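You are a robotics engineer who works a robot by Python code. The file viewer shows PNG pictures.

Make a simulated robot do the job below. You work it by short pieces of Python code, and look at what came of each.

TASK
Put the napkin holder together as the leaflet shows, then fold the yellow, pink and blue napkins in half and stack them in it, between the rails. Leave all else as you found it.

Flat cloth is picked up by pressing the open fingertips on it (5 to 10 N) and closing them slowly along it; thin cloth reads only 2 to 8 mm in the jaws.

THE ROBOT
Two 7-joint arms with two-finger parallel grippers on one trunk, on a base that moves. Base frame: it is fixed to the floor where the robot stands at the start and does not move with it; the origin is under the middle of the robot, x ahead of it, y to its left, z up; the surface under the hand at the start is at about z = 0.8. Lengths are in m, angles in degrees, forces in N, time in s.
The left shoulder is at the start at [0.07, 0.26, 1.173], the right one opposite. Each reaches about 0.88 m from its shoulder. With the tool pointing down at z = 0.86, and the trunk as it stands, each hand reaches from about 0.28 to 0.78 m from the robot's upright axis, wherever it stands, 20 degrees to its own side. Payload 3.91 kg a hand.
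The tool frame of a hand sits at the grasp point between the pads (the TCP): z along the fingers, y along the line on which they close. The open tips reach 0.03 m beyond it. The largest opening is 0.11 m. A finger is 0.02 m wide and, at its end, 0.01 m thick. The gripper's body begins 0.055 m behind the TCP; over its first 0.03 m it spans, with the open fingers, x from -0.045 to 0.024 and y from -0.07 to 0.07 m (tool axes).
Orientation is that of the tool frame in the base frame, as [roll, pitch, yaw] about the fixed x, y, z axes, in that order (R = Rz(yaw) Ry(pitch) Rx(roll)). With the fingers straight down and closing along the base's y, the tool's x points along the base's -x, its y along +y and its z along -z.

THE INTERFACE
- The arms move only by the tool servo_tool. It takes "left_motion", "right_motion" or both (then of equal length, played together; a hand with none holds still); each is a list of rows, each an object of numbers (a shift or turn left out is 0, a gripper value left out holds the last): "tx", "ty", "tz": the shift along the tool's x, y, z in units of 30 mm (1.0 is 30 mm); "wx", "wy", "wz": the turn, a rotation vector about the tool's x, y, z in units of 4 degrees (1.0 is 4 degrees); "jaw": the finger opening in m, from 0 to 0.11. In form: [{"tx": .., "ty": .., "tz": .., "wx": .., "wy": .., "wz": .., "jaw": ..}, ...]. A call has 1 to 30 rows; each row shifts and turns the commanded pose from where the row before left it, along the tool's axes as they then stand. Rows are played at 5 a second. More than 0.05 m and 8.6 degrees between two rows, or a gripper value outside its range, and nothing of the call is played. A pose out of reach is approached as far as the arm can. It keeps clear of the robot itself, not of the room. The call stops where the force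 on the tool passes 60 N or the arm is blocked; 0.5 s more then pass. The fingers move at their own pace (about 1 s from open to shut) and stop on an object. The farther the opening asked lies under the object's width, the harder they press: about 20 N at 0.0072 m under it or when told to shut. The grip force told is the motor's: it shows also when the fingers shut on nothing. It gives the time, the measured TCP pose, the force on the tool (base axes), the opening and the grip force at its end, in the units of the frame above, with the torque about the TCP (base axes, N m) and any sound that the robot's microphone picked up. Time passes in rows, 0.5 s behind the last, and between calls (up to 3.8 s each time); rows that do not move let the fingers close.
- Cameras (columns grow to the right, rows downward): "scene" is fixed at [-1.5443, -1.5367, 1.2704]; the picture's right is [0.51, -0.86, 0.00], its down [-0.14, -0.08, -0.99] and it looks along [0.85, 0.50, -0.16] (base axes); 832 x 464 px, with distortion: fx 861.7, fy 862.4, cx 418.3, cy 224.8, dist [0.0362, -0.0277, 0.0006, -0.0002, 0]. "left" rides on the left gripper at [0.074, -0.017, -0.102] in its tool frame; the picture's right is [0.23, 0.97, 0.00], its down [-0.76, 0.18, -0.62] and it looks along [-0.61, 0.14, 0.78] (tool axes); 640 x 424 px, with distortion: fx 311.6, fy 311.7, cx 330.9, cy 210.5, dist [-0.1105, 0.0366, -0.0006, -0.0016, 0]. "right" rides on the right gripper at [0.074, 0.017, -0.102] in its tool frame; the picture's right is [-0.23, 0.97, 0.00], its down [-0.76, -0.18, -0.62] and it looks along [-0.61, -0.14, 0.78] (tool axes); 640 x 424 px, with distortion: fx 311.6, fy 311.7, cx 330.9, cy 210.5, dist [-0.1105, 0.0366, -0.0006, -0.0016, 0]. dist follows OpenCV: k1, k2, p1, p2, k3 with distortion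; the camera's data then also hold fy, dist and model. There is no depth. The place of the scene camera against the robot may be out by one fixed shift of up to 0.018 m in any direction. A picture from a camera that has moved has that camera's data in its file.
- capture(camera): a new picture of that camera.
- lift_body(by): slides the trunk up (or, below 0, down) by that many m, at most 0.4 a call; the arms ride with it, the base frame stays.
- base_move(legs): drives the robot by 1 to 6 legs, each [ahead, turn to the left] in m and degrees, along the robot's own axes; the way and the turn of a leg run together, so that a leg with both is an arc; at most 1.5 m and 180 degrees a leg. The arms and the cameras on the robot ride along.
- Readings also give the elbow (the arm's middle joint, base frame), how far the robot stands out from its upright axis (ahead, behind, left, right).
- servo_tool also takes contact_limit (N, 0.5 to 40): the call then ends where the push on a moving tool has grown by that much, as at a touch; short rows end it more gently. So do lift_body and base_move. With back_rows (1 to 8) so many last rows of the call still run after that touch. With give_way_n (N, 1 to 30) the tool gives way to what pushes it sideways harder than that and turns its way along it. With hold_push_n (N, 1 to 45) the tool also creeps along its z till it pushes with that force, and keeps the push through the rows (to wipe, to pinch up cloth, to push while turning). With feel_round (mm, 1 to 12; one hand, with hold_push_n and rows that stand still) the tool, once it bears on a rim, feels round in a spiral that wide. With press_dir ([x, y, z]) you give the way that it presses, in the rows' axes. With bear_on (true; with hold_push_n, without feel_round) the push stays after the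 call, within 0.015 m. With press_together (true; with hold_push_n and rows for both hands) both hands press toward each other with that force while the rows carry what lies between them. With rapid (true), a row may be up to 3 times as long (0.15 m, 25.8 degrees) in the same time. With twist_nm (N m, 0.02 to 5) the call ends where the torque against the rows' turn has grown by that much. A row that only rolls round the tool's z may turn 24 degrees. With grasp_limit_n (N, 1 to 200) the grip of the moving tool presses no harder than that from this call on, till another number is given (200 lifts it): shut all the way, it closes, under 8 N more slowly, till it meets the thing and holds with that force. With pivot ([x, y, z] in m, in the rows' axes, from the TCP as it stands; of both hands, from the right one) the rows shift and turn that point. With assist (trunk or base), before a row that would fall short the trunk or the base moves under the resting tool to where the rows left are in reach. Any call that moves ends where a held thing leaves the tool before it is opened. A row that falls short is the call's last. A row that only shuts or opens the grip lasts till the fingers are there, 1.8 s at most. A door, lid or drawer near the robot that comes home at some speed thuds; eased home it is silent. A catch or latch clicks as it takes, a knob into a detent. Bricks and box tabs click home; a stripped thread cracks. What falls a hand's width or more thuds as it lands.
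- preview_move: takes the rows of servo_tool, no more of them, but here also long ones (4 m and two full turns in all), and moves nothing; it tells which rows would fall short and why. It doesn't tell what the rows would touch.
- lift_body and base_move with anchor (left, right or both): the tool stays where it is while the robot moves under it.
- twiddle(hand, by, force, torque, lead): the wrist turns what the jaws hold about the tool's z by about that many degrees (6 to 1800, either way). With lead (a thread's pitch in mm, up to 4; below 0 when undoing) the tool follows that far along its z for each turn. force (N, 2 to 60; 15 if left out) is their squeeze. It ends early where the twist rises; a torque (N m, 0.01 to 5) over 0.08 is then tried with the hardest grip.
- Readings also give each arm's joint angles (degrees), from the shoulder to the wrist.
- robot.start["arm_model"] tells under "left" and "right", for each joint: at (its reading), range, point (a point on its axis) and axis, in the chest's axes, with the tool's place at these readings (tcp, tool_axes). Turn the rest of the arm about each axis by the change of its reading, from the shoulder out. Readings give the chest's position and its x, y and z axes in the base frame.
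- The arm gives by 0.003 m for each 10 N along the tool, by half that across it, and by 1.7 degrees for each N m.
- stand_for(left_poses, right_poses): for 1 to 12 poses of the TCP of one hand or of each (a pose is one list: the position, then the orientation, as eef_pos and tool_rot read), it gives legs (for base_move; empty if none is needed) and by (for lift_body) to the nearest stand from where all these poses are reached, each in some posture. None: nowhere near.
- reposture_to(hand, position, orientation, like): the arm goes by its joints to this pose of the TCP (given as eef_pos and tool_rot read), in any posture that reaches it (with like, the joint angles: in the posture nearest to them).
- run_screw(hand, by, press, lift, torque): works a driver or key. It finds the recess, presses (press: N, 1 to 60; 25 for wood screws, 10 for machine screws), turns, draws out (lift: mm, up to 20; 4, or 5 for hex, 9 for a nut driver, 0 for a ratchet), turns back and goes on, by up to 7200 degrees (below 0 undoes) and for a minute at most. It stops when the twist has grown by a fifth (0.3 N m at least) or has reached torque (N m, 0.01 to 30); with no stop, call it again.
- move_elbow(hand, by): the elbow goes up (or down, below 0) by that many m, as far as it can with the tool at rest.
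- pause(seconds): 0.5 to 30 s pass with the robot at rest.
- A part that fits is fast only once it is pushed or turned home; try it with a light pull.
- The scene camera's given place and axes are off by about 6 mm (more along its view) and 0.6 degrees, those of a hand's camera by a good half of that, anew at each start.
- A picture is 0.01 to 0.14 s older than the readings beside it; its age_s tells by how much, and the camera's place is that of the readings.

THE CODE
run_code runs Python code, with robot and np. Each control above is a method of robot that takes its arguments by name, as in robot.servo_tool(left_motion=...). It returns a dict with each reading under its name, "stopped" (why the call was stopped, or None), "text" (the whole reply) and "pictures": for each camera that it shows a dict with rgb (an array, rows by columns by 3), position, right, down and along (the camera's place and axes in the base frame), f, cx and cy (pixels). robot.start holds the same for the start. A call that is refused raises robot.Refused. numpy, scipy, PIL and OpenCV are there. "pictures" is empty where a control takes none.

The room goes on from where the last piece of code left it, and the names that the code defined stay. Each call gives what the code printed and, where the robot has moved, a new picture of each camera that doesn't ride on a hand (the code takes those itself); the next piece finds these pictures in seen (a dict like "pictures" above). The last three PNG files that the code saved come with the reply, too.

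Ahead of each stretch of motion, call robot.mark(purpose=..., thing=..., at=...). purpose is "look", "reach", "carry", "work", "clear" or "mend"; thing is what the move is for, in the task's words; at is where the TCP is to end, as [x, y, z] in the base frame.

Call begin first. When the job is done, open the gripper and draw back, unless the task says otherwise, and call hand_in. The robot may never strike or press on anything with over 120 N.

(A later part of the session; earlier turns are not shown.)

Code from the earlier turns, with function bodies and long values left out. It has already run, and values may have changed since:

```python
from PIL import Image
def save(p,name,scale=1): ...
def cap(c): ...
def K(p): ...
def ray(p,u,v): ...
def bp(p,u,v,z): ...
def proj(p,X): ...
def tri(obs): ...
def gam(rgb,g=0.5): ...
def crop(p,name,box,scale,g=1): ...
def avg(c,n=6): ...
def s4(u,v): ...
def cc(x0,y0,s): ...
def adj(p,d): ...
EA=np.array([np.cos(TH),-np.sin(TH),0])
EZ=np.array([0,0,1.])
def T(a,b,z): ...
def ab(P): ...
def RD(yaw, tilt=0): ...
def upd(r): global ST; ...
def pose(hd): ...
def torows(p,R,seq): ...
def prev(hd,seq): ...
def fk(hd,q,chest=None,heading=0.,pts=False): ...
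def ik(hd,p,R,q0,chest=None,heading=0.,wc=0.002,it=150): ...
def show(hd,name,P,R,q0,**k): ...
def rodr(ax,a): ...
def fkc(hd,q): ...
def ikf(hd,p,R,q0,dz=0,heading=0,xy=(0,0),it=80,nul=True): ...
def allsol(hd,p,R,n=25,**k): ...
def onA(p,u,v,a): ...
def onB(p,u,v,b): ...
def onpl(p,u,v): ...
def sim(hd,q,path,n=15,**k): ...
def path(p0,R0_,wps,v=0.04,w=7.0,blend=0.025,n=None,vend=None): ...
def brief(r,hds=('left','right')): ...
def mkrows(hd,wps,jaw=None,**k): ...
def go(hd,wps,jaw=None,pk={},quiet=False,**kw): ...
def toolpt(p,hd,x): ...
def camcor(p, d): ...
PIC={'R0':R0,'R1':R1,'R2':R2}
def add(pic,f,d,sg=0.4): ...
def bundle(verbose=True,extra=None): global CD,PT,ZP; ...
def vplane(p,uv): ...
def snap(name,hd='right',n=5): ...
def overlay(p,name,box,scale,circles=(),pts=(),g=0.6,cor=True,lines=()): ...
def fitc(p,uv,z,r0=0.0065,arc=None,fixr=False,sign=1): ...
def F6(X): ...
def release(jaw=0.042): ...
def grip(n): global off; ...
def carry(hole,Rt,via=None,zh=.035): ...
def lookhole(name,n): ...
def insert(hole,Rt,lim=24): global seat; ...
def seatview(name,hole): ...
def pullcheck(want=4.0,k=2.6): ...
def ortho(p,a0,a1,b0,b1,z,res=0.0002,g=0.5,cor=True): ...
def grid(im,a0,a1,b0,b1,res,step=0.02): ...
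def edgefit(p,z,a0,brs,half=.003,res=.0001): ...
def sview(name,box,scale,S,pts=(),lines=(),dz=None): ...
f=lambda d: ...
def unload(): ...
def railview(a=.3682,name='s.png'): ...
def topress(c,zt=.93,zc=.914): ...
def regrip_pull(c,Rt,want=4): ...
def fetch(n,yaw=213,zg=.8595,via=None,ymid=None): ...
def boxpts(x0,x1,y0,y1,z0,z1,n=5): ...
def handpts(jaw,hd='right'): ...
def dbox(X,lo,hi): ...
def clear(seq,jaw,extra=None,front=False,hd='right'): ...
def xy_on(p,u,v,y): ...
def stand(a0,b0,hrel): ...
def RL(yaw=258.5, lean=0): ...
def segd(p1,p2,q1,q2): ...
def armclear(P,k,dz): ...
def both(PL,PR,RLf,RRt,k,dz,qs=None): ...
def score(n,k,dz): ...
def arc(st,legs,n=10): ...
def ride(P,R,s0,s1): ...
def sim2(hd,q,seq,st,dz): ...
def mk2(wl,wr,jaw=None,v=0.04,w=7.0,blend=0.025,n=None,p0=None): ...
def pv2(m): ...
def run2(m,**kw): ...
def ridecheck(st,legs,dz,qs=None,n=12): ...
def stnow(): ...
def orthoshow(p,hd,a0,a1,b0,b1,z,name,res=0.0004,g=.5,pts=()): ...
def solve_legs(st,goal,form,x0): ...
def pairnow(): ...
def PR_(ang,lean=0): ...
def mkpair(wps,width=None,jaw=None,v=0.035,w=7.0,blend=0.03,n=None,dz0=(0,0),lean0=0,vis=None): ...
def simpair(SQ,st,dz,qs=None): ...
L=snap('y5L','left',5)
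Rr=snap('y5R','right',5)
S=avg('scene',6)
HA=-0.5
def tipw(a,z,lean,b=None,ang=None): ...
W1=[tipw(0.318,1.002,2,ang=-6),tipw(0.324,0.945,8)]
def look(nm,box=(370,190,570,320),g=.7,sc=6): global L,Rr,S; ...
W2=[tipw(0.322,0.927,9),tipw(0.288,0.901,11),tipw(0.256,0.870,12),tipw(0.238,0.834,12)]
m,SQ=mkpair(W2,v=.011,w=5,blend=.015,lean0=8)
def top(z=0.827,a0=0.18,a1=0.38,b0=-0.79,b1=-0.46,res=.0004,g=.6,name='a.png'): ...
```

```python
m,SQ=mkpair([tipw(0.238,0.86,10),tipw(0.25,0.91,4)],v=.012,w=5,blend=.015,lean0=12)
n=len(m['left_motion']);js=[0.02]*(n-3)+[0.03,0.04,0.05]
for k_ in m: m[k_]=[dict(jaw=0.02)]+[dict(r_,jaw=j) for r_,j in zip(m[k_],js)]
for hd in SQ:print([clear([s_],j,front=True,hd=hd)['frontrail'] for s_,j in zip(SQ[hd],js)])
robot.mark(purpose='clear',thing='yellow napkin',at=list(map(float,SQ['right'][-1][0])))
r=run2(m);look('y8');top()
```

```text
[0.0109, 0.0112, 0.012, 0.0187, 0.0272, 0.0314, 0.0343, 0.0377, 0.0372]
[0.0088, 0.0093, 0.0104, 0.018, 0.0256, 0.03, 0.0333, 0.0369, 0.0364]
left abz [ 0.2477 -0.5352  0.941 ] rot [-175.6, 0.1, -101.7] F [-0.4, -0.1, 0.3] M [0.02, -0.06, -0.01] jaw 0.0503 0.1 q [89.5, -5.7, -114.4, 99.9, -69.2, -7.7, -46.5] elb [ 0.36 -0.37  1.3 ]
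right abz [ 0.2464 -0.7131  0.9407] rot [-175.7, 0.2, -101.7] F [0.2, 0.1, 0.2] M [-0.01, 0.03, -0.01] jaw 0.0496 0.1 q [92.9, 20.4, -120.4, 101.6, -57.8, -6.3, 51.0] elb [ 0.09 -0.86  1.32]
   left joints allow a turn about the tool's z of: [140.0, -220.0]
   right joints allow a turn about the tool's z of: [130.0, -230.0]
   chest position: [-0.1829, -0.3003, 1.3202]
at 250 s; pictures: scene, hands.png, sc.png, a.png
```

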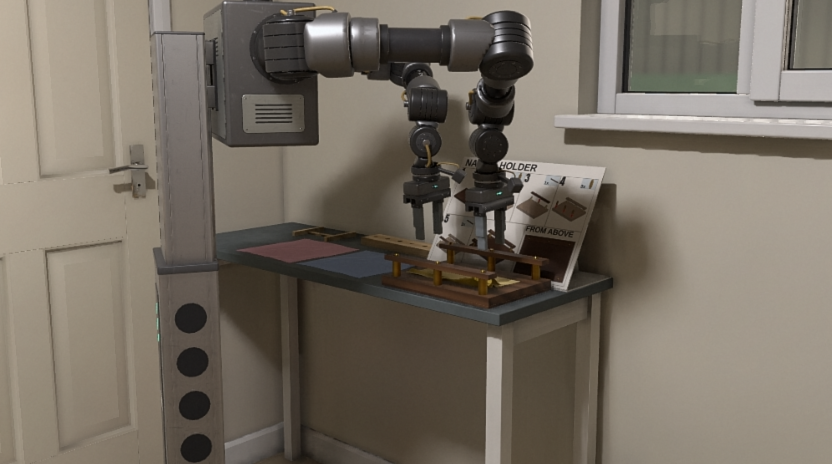

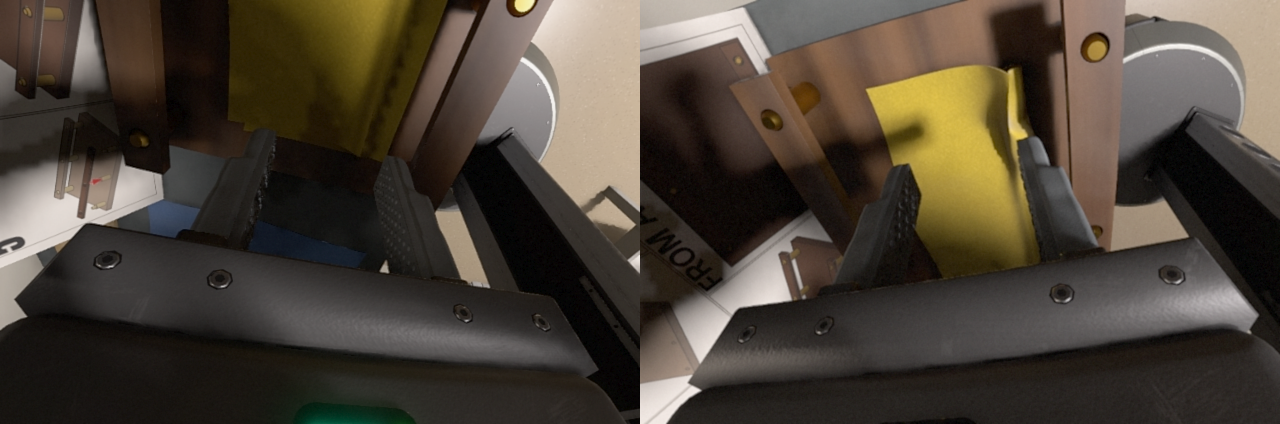

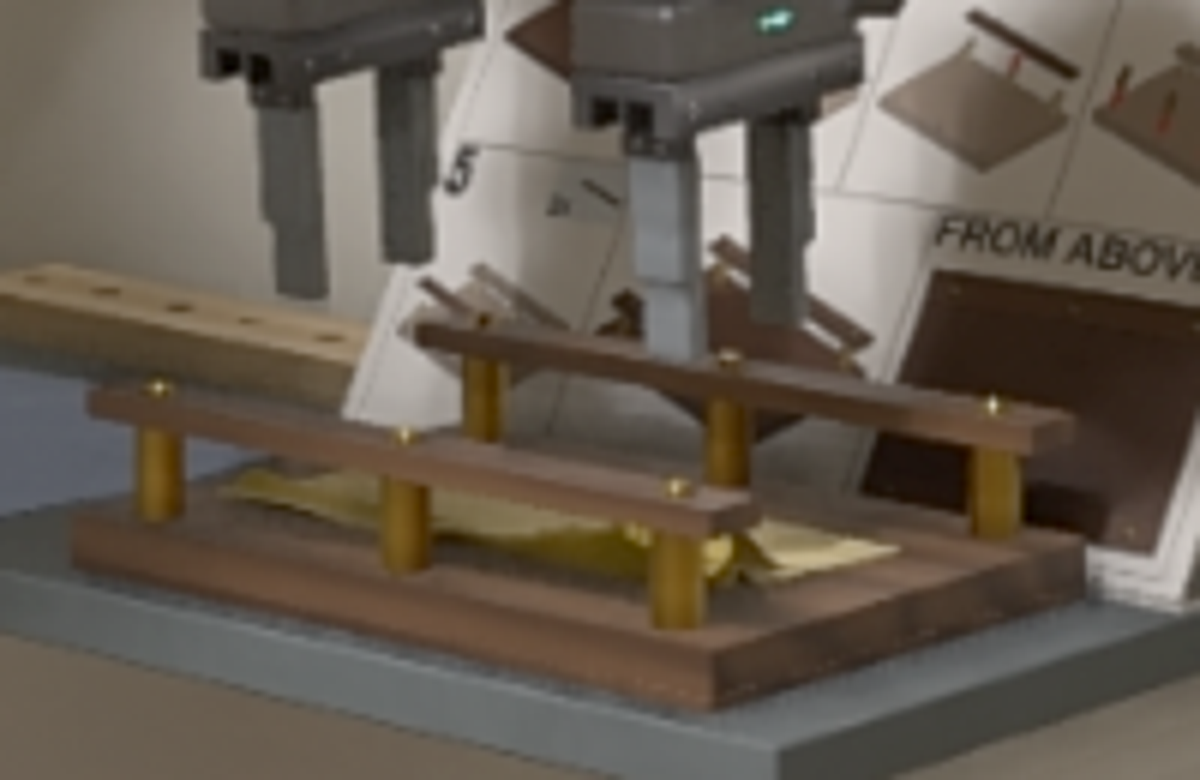

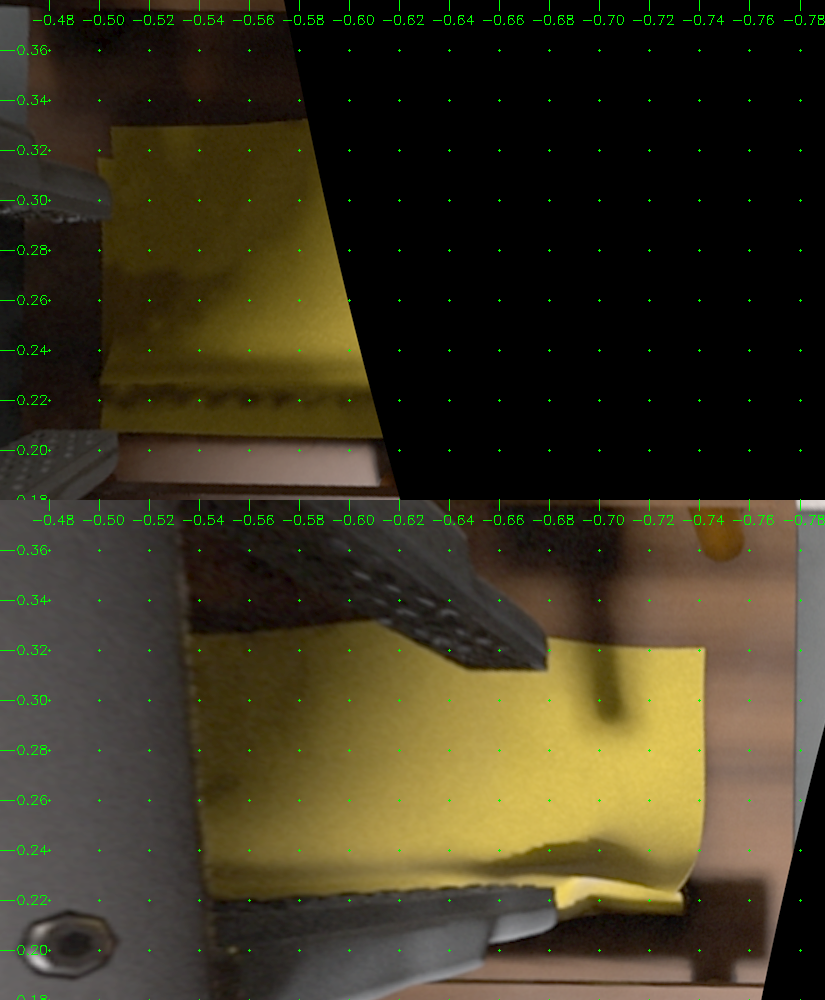

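```python
Rr=snap('y8R','right',12);crop(Rr,'b.png',(290,45,440,200),6.5,g=.75)
S=avg('scene',25);crop(S,'sc.png',(400,255,530,300),11,g=.7)
L=snap('y8L','left',12);crop(L,'c.png',(210,0,460,190),5,g=.45)
```

```text
at 250 s; pictures: b.png, sc.png, c.png
```

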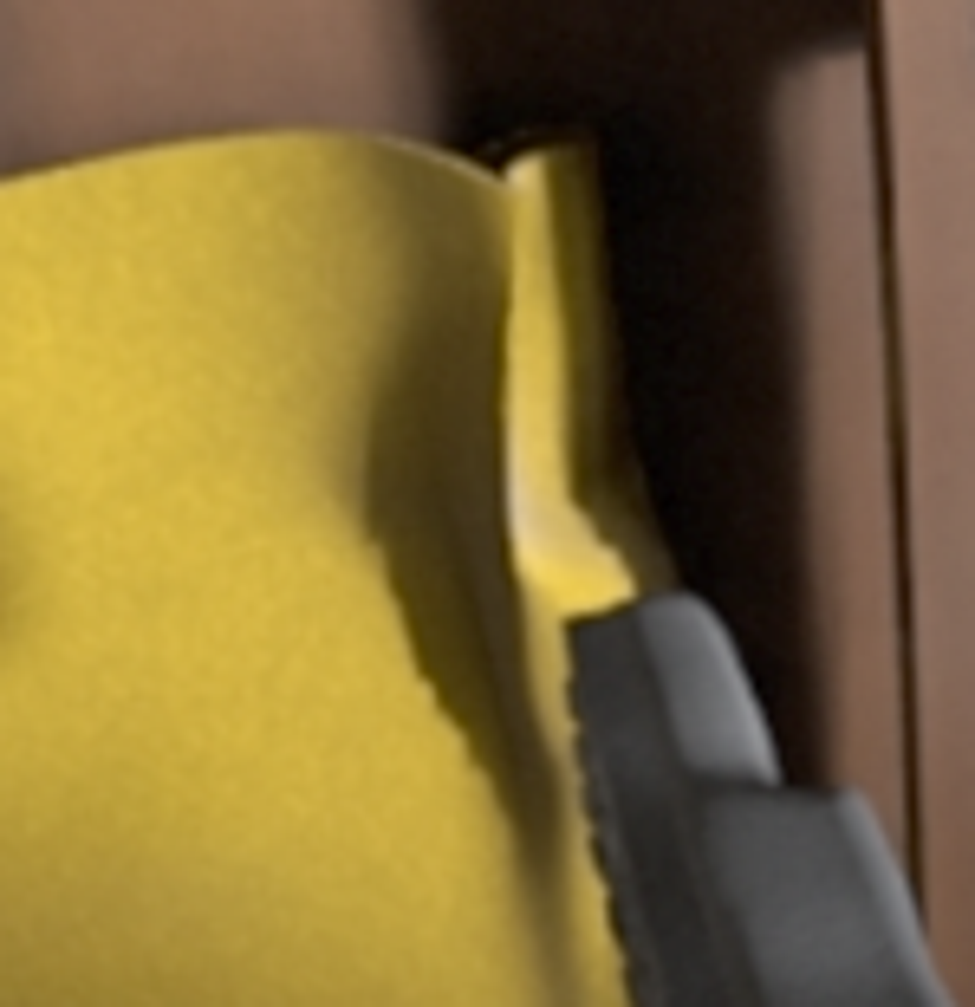

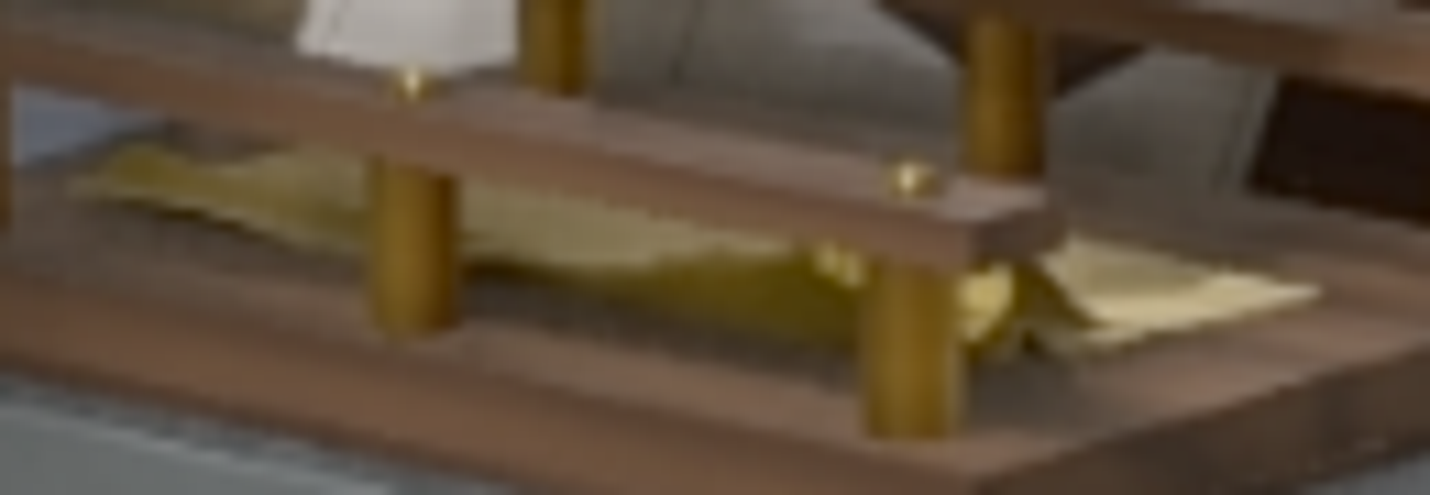

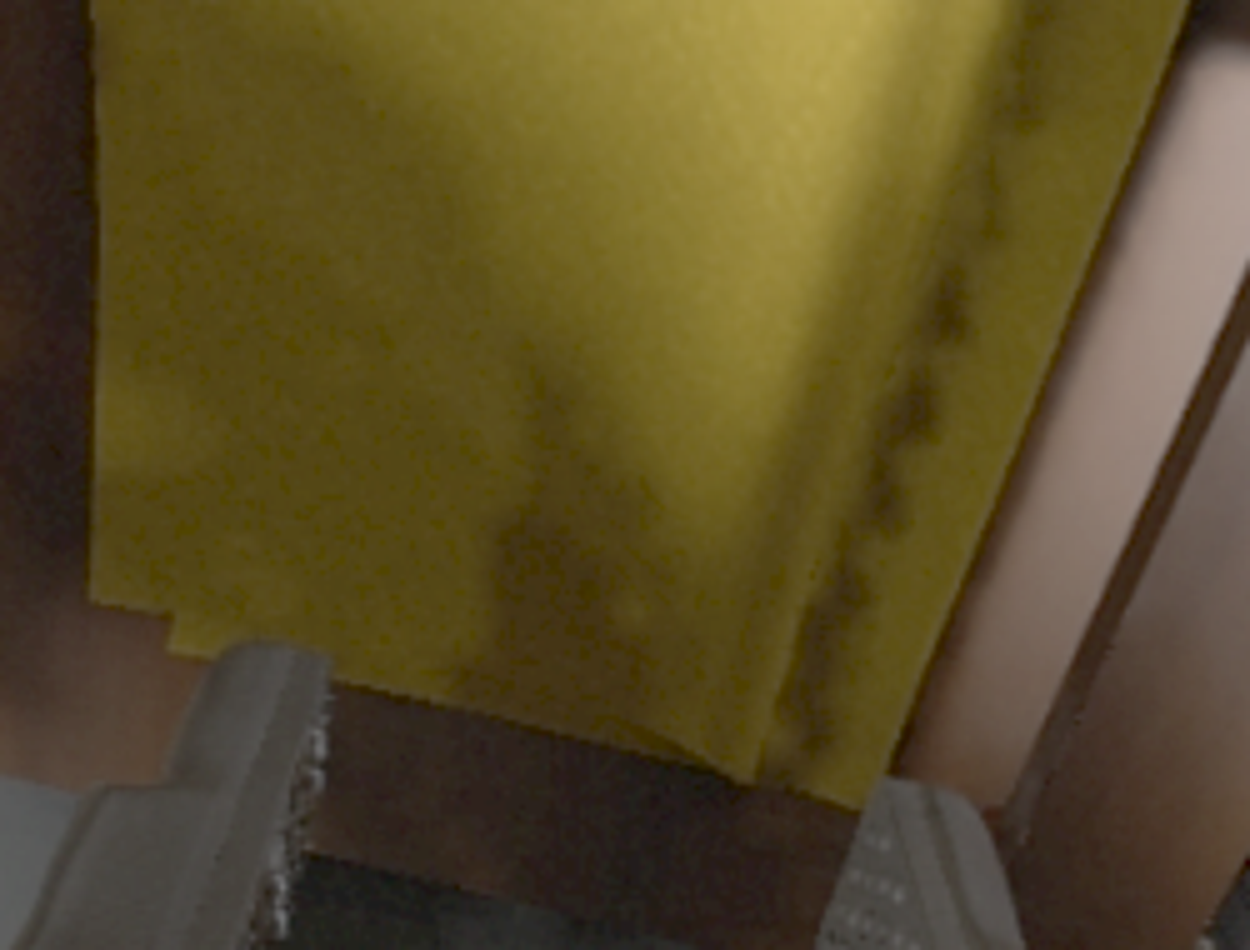

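```python
def tip1(a,b,z,lean):
    Q=PR_(HA,lean);return (T(a,b,z)+0.031*Q.apply(EZ),Q*RD(258.5))
bb=-0.708
wps=[tip1(0.262,bb,0.866,-4),tip1(0.254,bb,0.846,-6),tip1(0.234,bb,0.838,-6),tip1(0.220,bb,0.833,-6)]
p,R=pose('right');seq=path(p,R,wps,v=.010,w=4,blend=.012)
print(len(seq),clear(seq[5:],.004,front=True),clear([tip1(0.220,bb,0.827,-6)],.004,front=True))
rows=torows(p,R,[(q,Q,0.002) for q,Q in seq]);print(robot.preview_move(right_motion=rows)['text'])
robot.mark(purpose='work',thing='yellow napkin',at=list(map(float,tip1(0.220,bb,0.828,-6)[0])))
r=upd(robot.servo_tool(right_motion=rows));brief(r,('right',))
look('y9',box=(400,245,530,300),sc=10)
```

```text
13 {'leaflet': 0.1224, 'wall': 0.267, 'side': 1.0825, 'backrail': 0.0534, 'base': 0.0077, 'table': 0.0337, 'frontrail': 0.0077} {'leaflet': 0.1403, 'wall': 0.3029, 'side': 1.0825, 'backrail': 0.0614, 'base': 0.0017, 'table': 0.0277, 'frontrail': 0.0077}
every row is in reach
right abz [ 0.2229 -0.7084  0.8641] rot [174.1, -0.1, -102.0] F [0.5, 0.2, 0.3] M [-0.02, 0.05, -0.01] jaw 0.0 14.8 q [84.1, 15.1, -123.3, 89.6, -59.3, -1.3, 46.7] elb [ 0.11 -0.83  1.26]
   right joints allow a turn about the tool's z of: [130.0, -230.0]
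   chest position: [-0.1829, -0.3003, 1.3203]
at 253 s; pictures: scene, hands.png, sc.png
```

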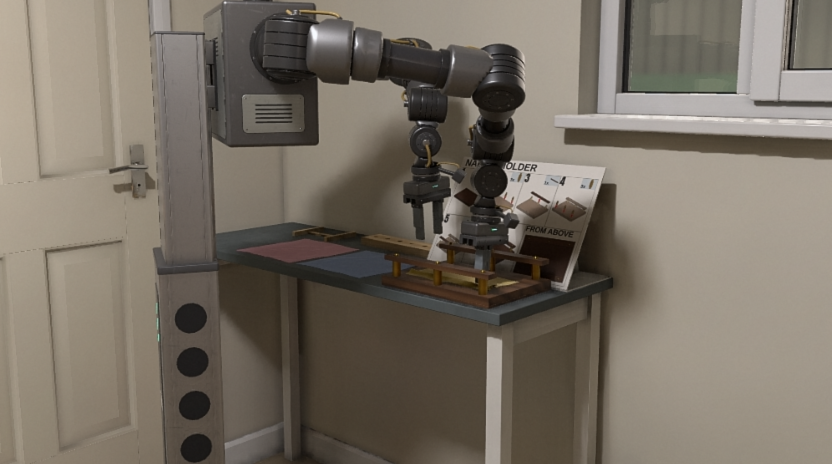

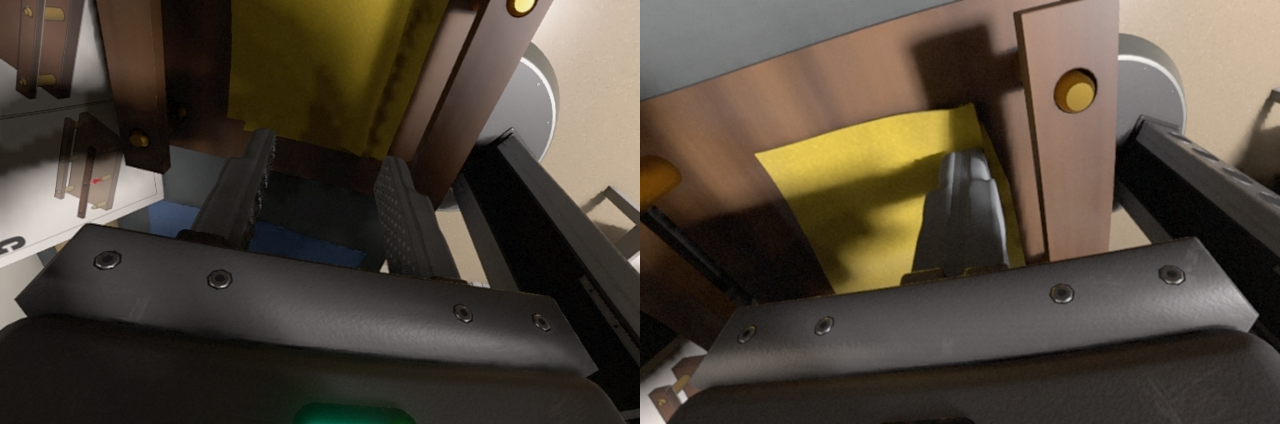

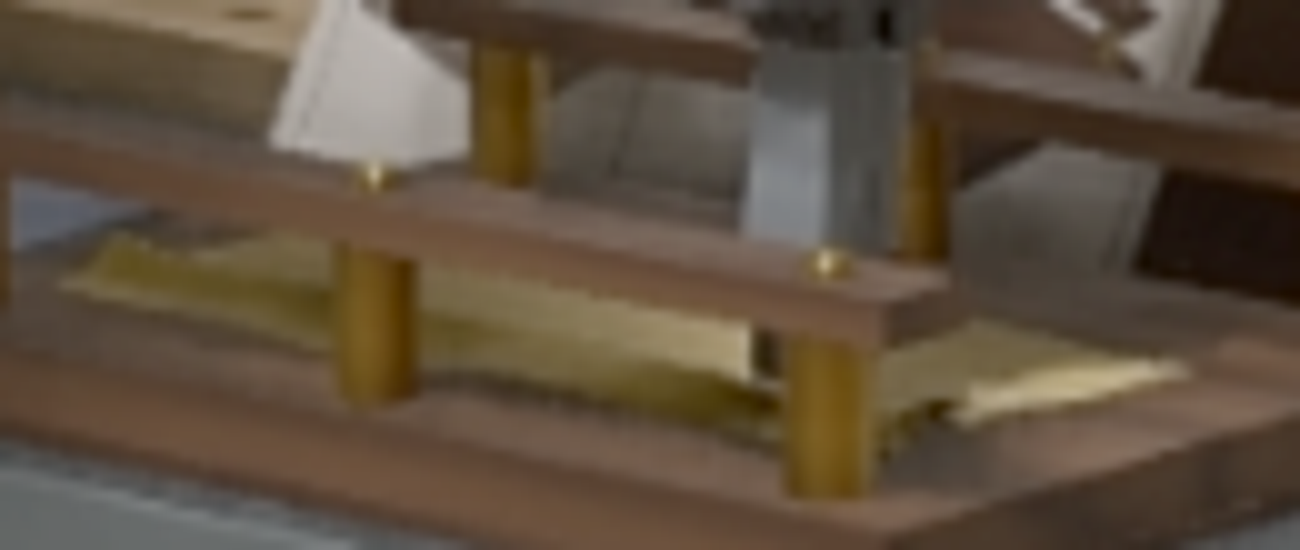

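```python
top();Image.open('a.png').save('b.png')
p,R=pose('right')
rows=torows(p,R,[(p-EZ*d,R,None) for d in(.003,.006,.008,.010)])
r=upd(robot.servo_tool(right_motion=rows,contact_limit=4));brief(r,('right',))
robot.mark(purpose='clear',thing='yellow napkin',at=list(map(float,T(0.26,-0.712,0.945))))
p,R=pose('right');seq=path(p,R,[(p+0.035*EZ+0.003*EA,R),(T(0.26,-0.712,0.945),RD(258.5))],v=.018,blend=.02)
n=len(seq);r=upd(robot.servo_tool(right_motion=torows(p,R,[(q,Q,None if i<n-3 else 0.05) for i,(q,Q) in enumerate(seq)])));brief(r,('right',))
look('y10',box=(400,245,530,300),sc=10);top()
```

```text
STOPPED stopped in row 4 (right hand): the force on the tool changed by as much as was asked; the commanded pose now lies on the row's line, as far along as the tool got
right abz [ 0.2239 -0.7091  0.8573] rot [174.1, -0.2, -102.0] F [0.2, 0.4, 1.7] M [-0.05, 0.04, 0.01] jaw 0.0 15.6 q [83.3, 14.8, -123.4, 88.4, -58.9, -1.5, 46.0] elb [ 0.11 -0.83  1.26]
   right joints allow a turn about the tool's z of: [130.0, -230.0]
   chest position: [-0.1829, -0.3001, 1.3202]
   stopped in row 4 (right hand): the force on the tool changed by as much as was asked; the commanded pose now lies on the row's line, as far along as the tool got
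right abz [ 0.2603 -0.712   0.9449] rot [-180.0, 0.0, -101.7] F [0.3, 0.3, 0.1] M [-0.05, 0.03, 0.0] jaw 0.0503 0.0 q [92.1, 17.4, -117.9, 94.8, -62.7, -0.2, 48.4] elb [ 0.1  -0.85  1.32]
   right joints allow a turn about the tool's z of: [130.0, -230.0]
   chest position: [-0.1827, -0.3002, 1.3202]
at 256 s; pictures: scene, hands.png, sc.png, a.png
```

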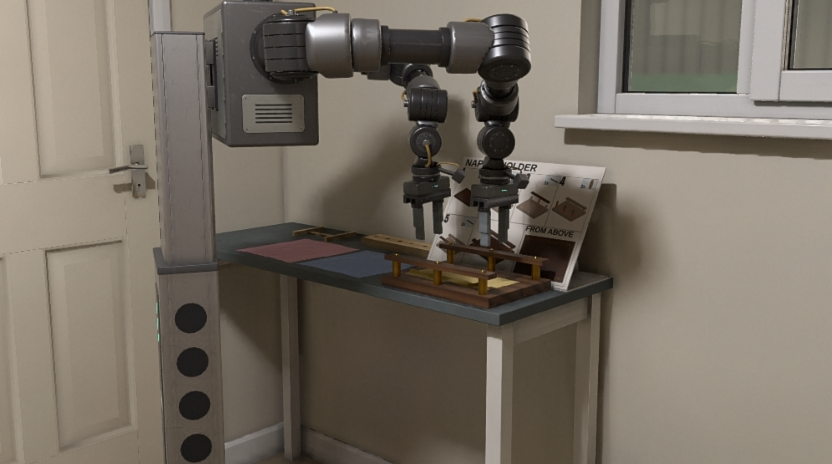

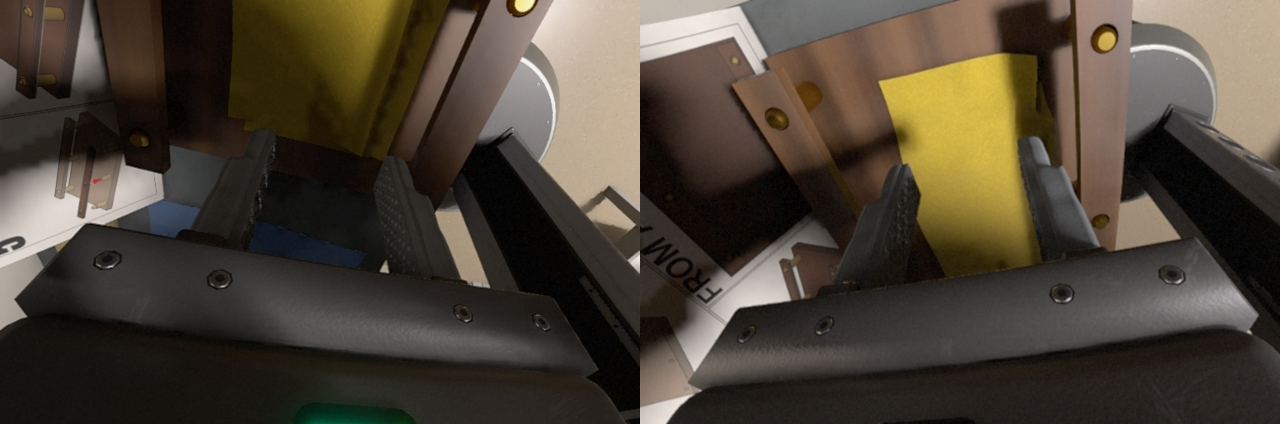

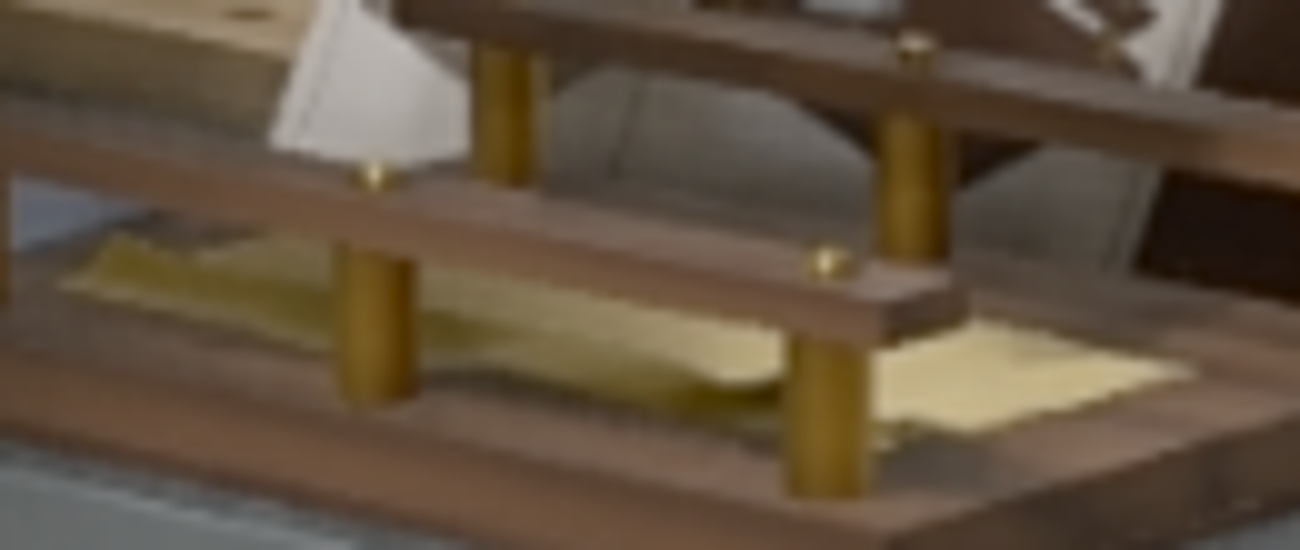

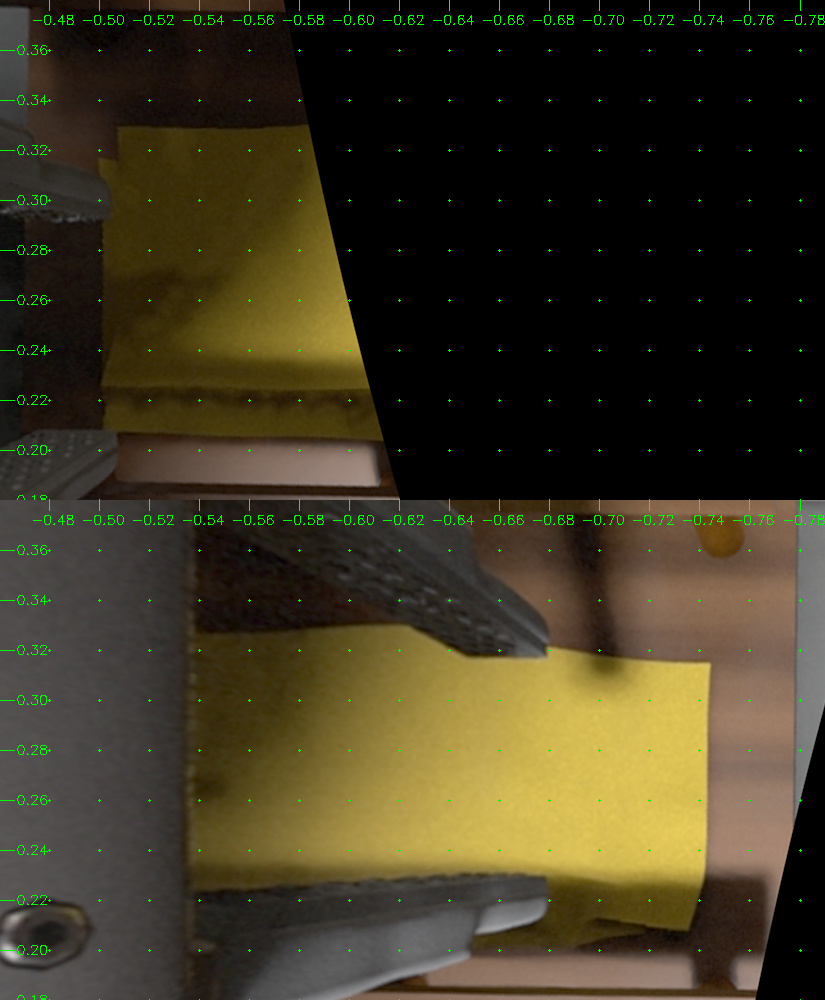

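```python
Rr=snap('y10R','right',15);crop(Rr,'b.png',(320,35,450,190),7,g=.45)
S=avg('scene',25);crop(S,'sc.png',(465,270,525,297),22,g=.7)
i1=orthoshow(PIC['y4R'],'right',0.15,0.47,-0.15,0.15,0.80,'a.png',res=.0005,g=.6)
i2=orthoshow(PIC['y1R'],'right',0.15,0.47,-0.15,0.15,0.80,'a.png',res=.0005,g=.6)
Image.fromarray(np.hstack([i1,i2])).save('a.png')
```

```text
at 256 s; pictures: b.png, sc.png, a.png
```

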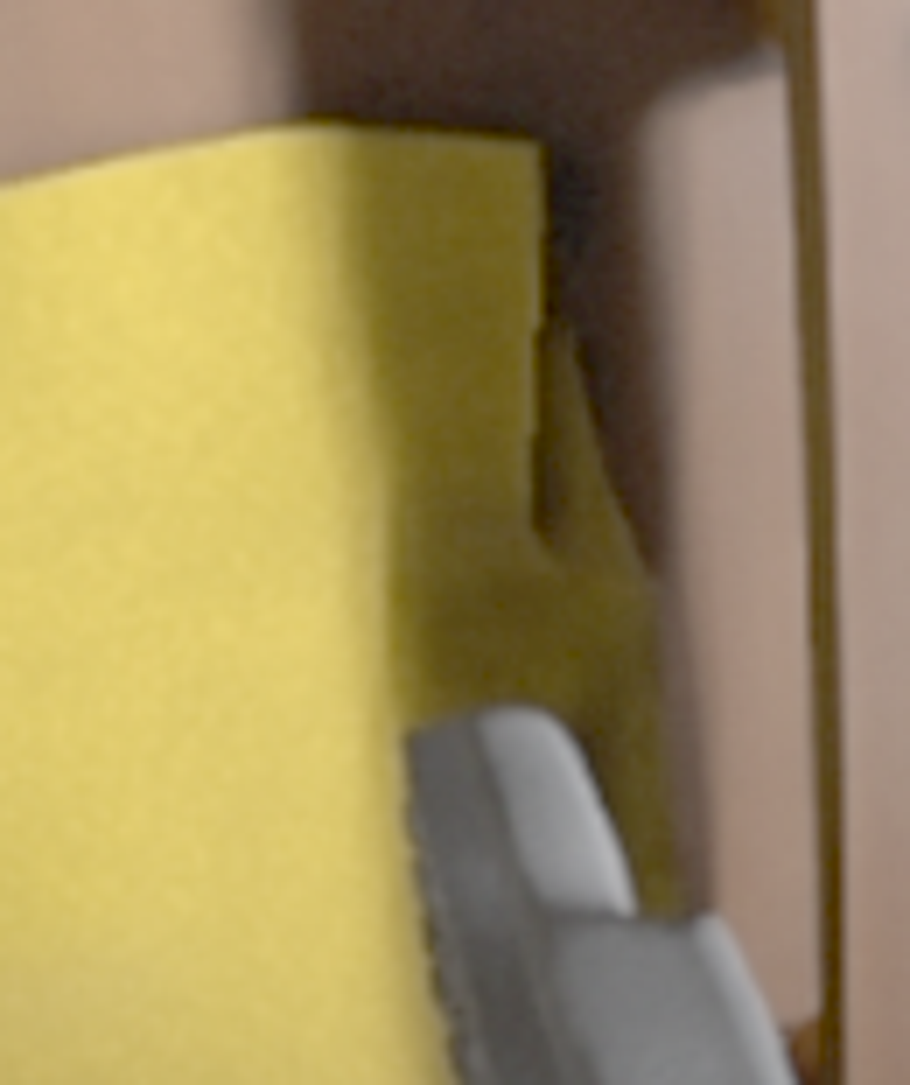

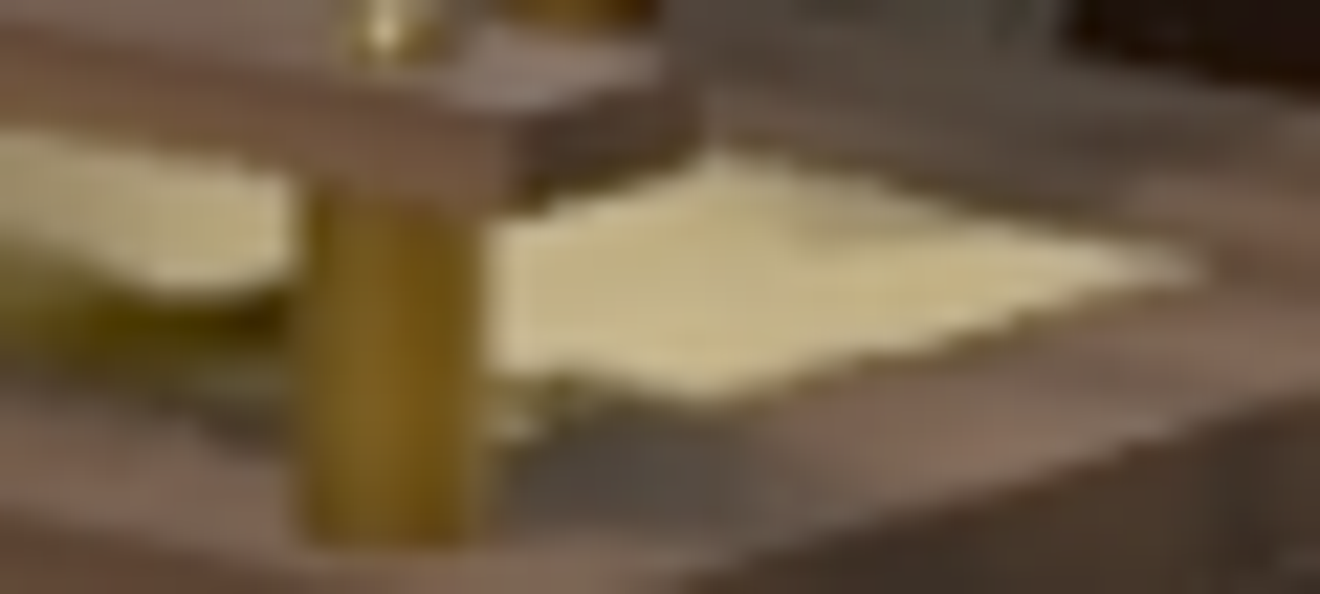

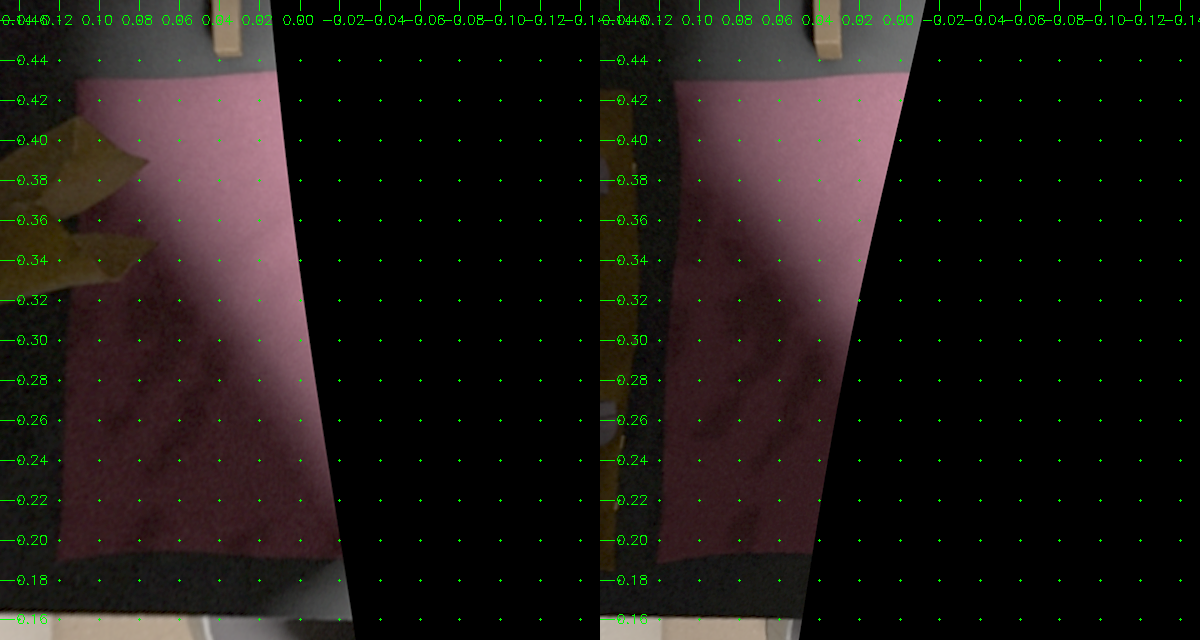

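```python
st,dz=stnow();print(st,dz)
def carrypose(st,rad,left,z,rel):
    h=np.radians(st[2]);return (T(st[0]+rad*np.cos(h)-left*np.sin(h),st[1]+rad*np.sin(h)+left*np.cos(h),z),st[2]+rel)
for h in(26,30,34):print(h,round(score('p',stand(st[0],st[1],h),dz)[0]),round(score('p2',stand(st[0],st[1],h),dz)[0]))
for rad,lf,rel in((0.48,0.03,0),(0.50,0.03,-5),(0.47,0.03,10)):
    cp=carrypose(st,rad,lf,1.0,rel)
    m,SQ=mkpair([cp],width=0.182,v=.035,jaw=0.034);print(ab(cp[0]).round(3),cp[1],len(m['left_motion']),pv2(m));qs=simpair(SQ,st,dz)
    print(ridecheck(st,[(0,58)],dz,qs))
```

```text
(np.float64(-0.11918198962218296), np.float64(-0.330597917945195), -28.4) 0.1473
26 13 16
30 18 20
34 19 23
[ 0.317 -0.533  1.   ] -28.4 7 every row is in reach
  left [  99.   15. -117.  106.  -64.    2.  -90.] err 0.0 mg 15 chest 0.079 elbow max a,b [ 0.425 -0.25 ] end [ 0.42 -0.25  1.37]
  right [  94.    8. -108.   99.  -72.    1.   91.] err 0.0 mg 12 chest 0.114 elbow max a,b [ 0.141 -0.792] end [ 0.14 -0.79  1.34]
({'side': 0.195, 'wall': 0.124, 'leaf': 0.073, 'base': 0.23, 'sill': 0.158, 'chesttable': 9.0}, array([-0.119, -0.331, 29.6  ]))
[ 0.335 -0.542  1.   ] -33.4 8 every row is in reach
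  left [ 100.   13. -119.   99.  -63.    5. -100.] err 0.0 mg 15 chest 0.079 elbow max a,b [ 0.422 -0.257] end [ 0.42 -0.26  1.37]
  right [  94.    8. -108.   96.  -72.    2.   93.] err 0.0 mg 12 chest 0.113 elbow max a,b [ 0.142 -0.79 ] end [ 0.14 -0.79  1.34]
({'side': 0.201, 'wall': 0.121, 'leaf': 0.048, 'base': 0.23, 'sill': 0.147, 'chesttable': 9.0}, array([-0.119, -0.331, 29.6  ]))
[ 0.309 -0.528  1.   ] -18.4 6 every row is in reach
  left [  99.   15. -115.  111.  -66.   -0.  -76.] err 0.0 mg 15 chest 0.08 elbow max a,b [ 0.426 -0.247] end [ 0.43 -0.25  1.36]
  right [  95.    7. -110.   98.  -71.    2.   80.] err 0.0 mg 13 chest 0.112 elbow max a,b [ 0.143 -0.789] end [ 0.14 -0.79  1.34]
({'side': 0.192, 'wall': 0.123, 'leaf': 0.076, 'base': 0.23, 'sill': 0.153, 'chesttable': 9.0}, array([-0.119, -0.331, 29.6  ]))
at 256 s; pictures: scene
```

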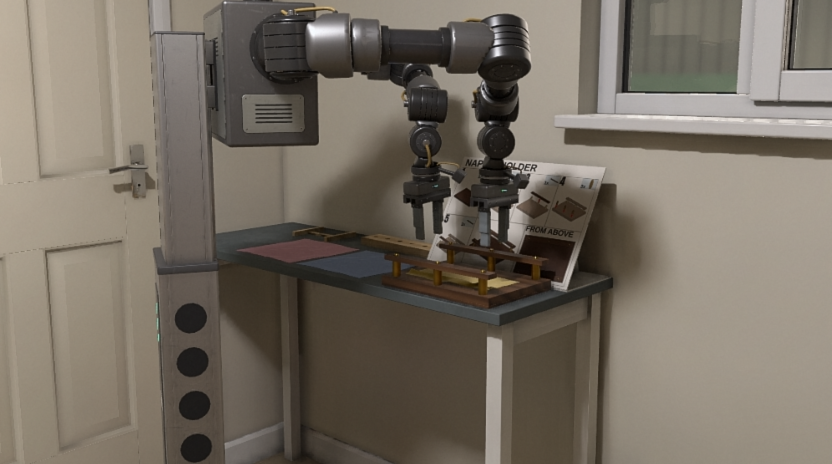

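```python
cp=carrypose(st,0.48,0.02,1.0,0)
m,SQ=mkpair([cp],width=0.182,v=.035,jaw=0.034)
robot.mark(purpose='reach',thing='pink napkin',at=list(map(float,T(0.308,-0.094,0.831))))
r=run2(m)
print(ridecheck(stnow()[0],[(0,60)],dz))
r=upd(robot.base_move(legs=[[0,60]]));brief(r);print(stnow())
look('p0',box=(220,170,570,330),sc=4);top(0.80,0.15,0.47,-0.17,0.17,res=.0005)
```

```text
left abz [ 0.3559 -0.4619  0.9996] rot [179.9, -0.1, -129.8] F [-0.5, -0.1, -0.1] M [0.02, -0.07, 0.0] jaw 0.0343 0.0 q [98.6, 13.7, -116.1, 104.9, -64.6, 2.2, -89.9] elb [ 0.42 -0.26  1.36]
right abz [ 0.2692 -0.6217  1.0003] rot [179.8, 0.0, -130.0] F [0.4, 0.3, 0.4] M [-0.05, 0.03, -0.01] jaw 0.0343 0.0 q [94.3, 8.9, -108.8, 99.8, -71.5, 1.3, 90.3] elb [ 0.14 -0.8   1.34]
   left joints allow a turn about the tool's z of: [90.0, -260.0]
   right joints allow a turn about the tool's z of: [80.0, -270.0]
   chest position: [-0.1826, -0.3006, 1.3227]
({'side': 0.192, 'wall': 0.126, 'leaf': 0.072, 'base': 0.229, 'sill': 0.156, 'chesttable': 9.0}, array([-0.119, -0.331, 31.6  ]))
left abz [0.2338 0.0137 1.    ] rot [179.9, -0.1, -70.1] F [0.0, -0.5, 0.3] M [0.08, 0.0, 0.0] jaw 0.0343 0.0 q [98.6, 13.7, -116.0, 105.0, -64.7, 2.2, -89.8] elb [0.09 0.17 1.36]
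right abz [ 0.328  -0.142   0.9997] rot [179.8, 0.0, -70.2] F [-0.1, 0.4, 0.4] M [-0.04, -0.01, 0.0] jaw 0.0343 0.2 q [94.2, 8.9, -108.8, 99.7, -71.5, 1.3, 90.1] elb [ 0.41 -0.35  1.34]
   chest position: [-0.1829, -0.2994, 1.3227]
((np.float64(-0.1195374689106409), np.float64(-0.3298538517683817), 31.0), 0.14979999999999993)
at 262 s; pictures: scene, hands.png, sc.png, a.png
```

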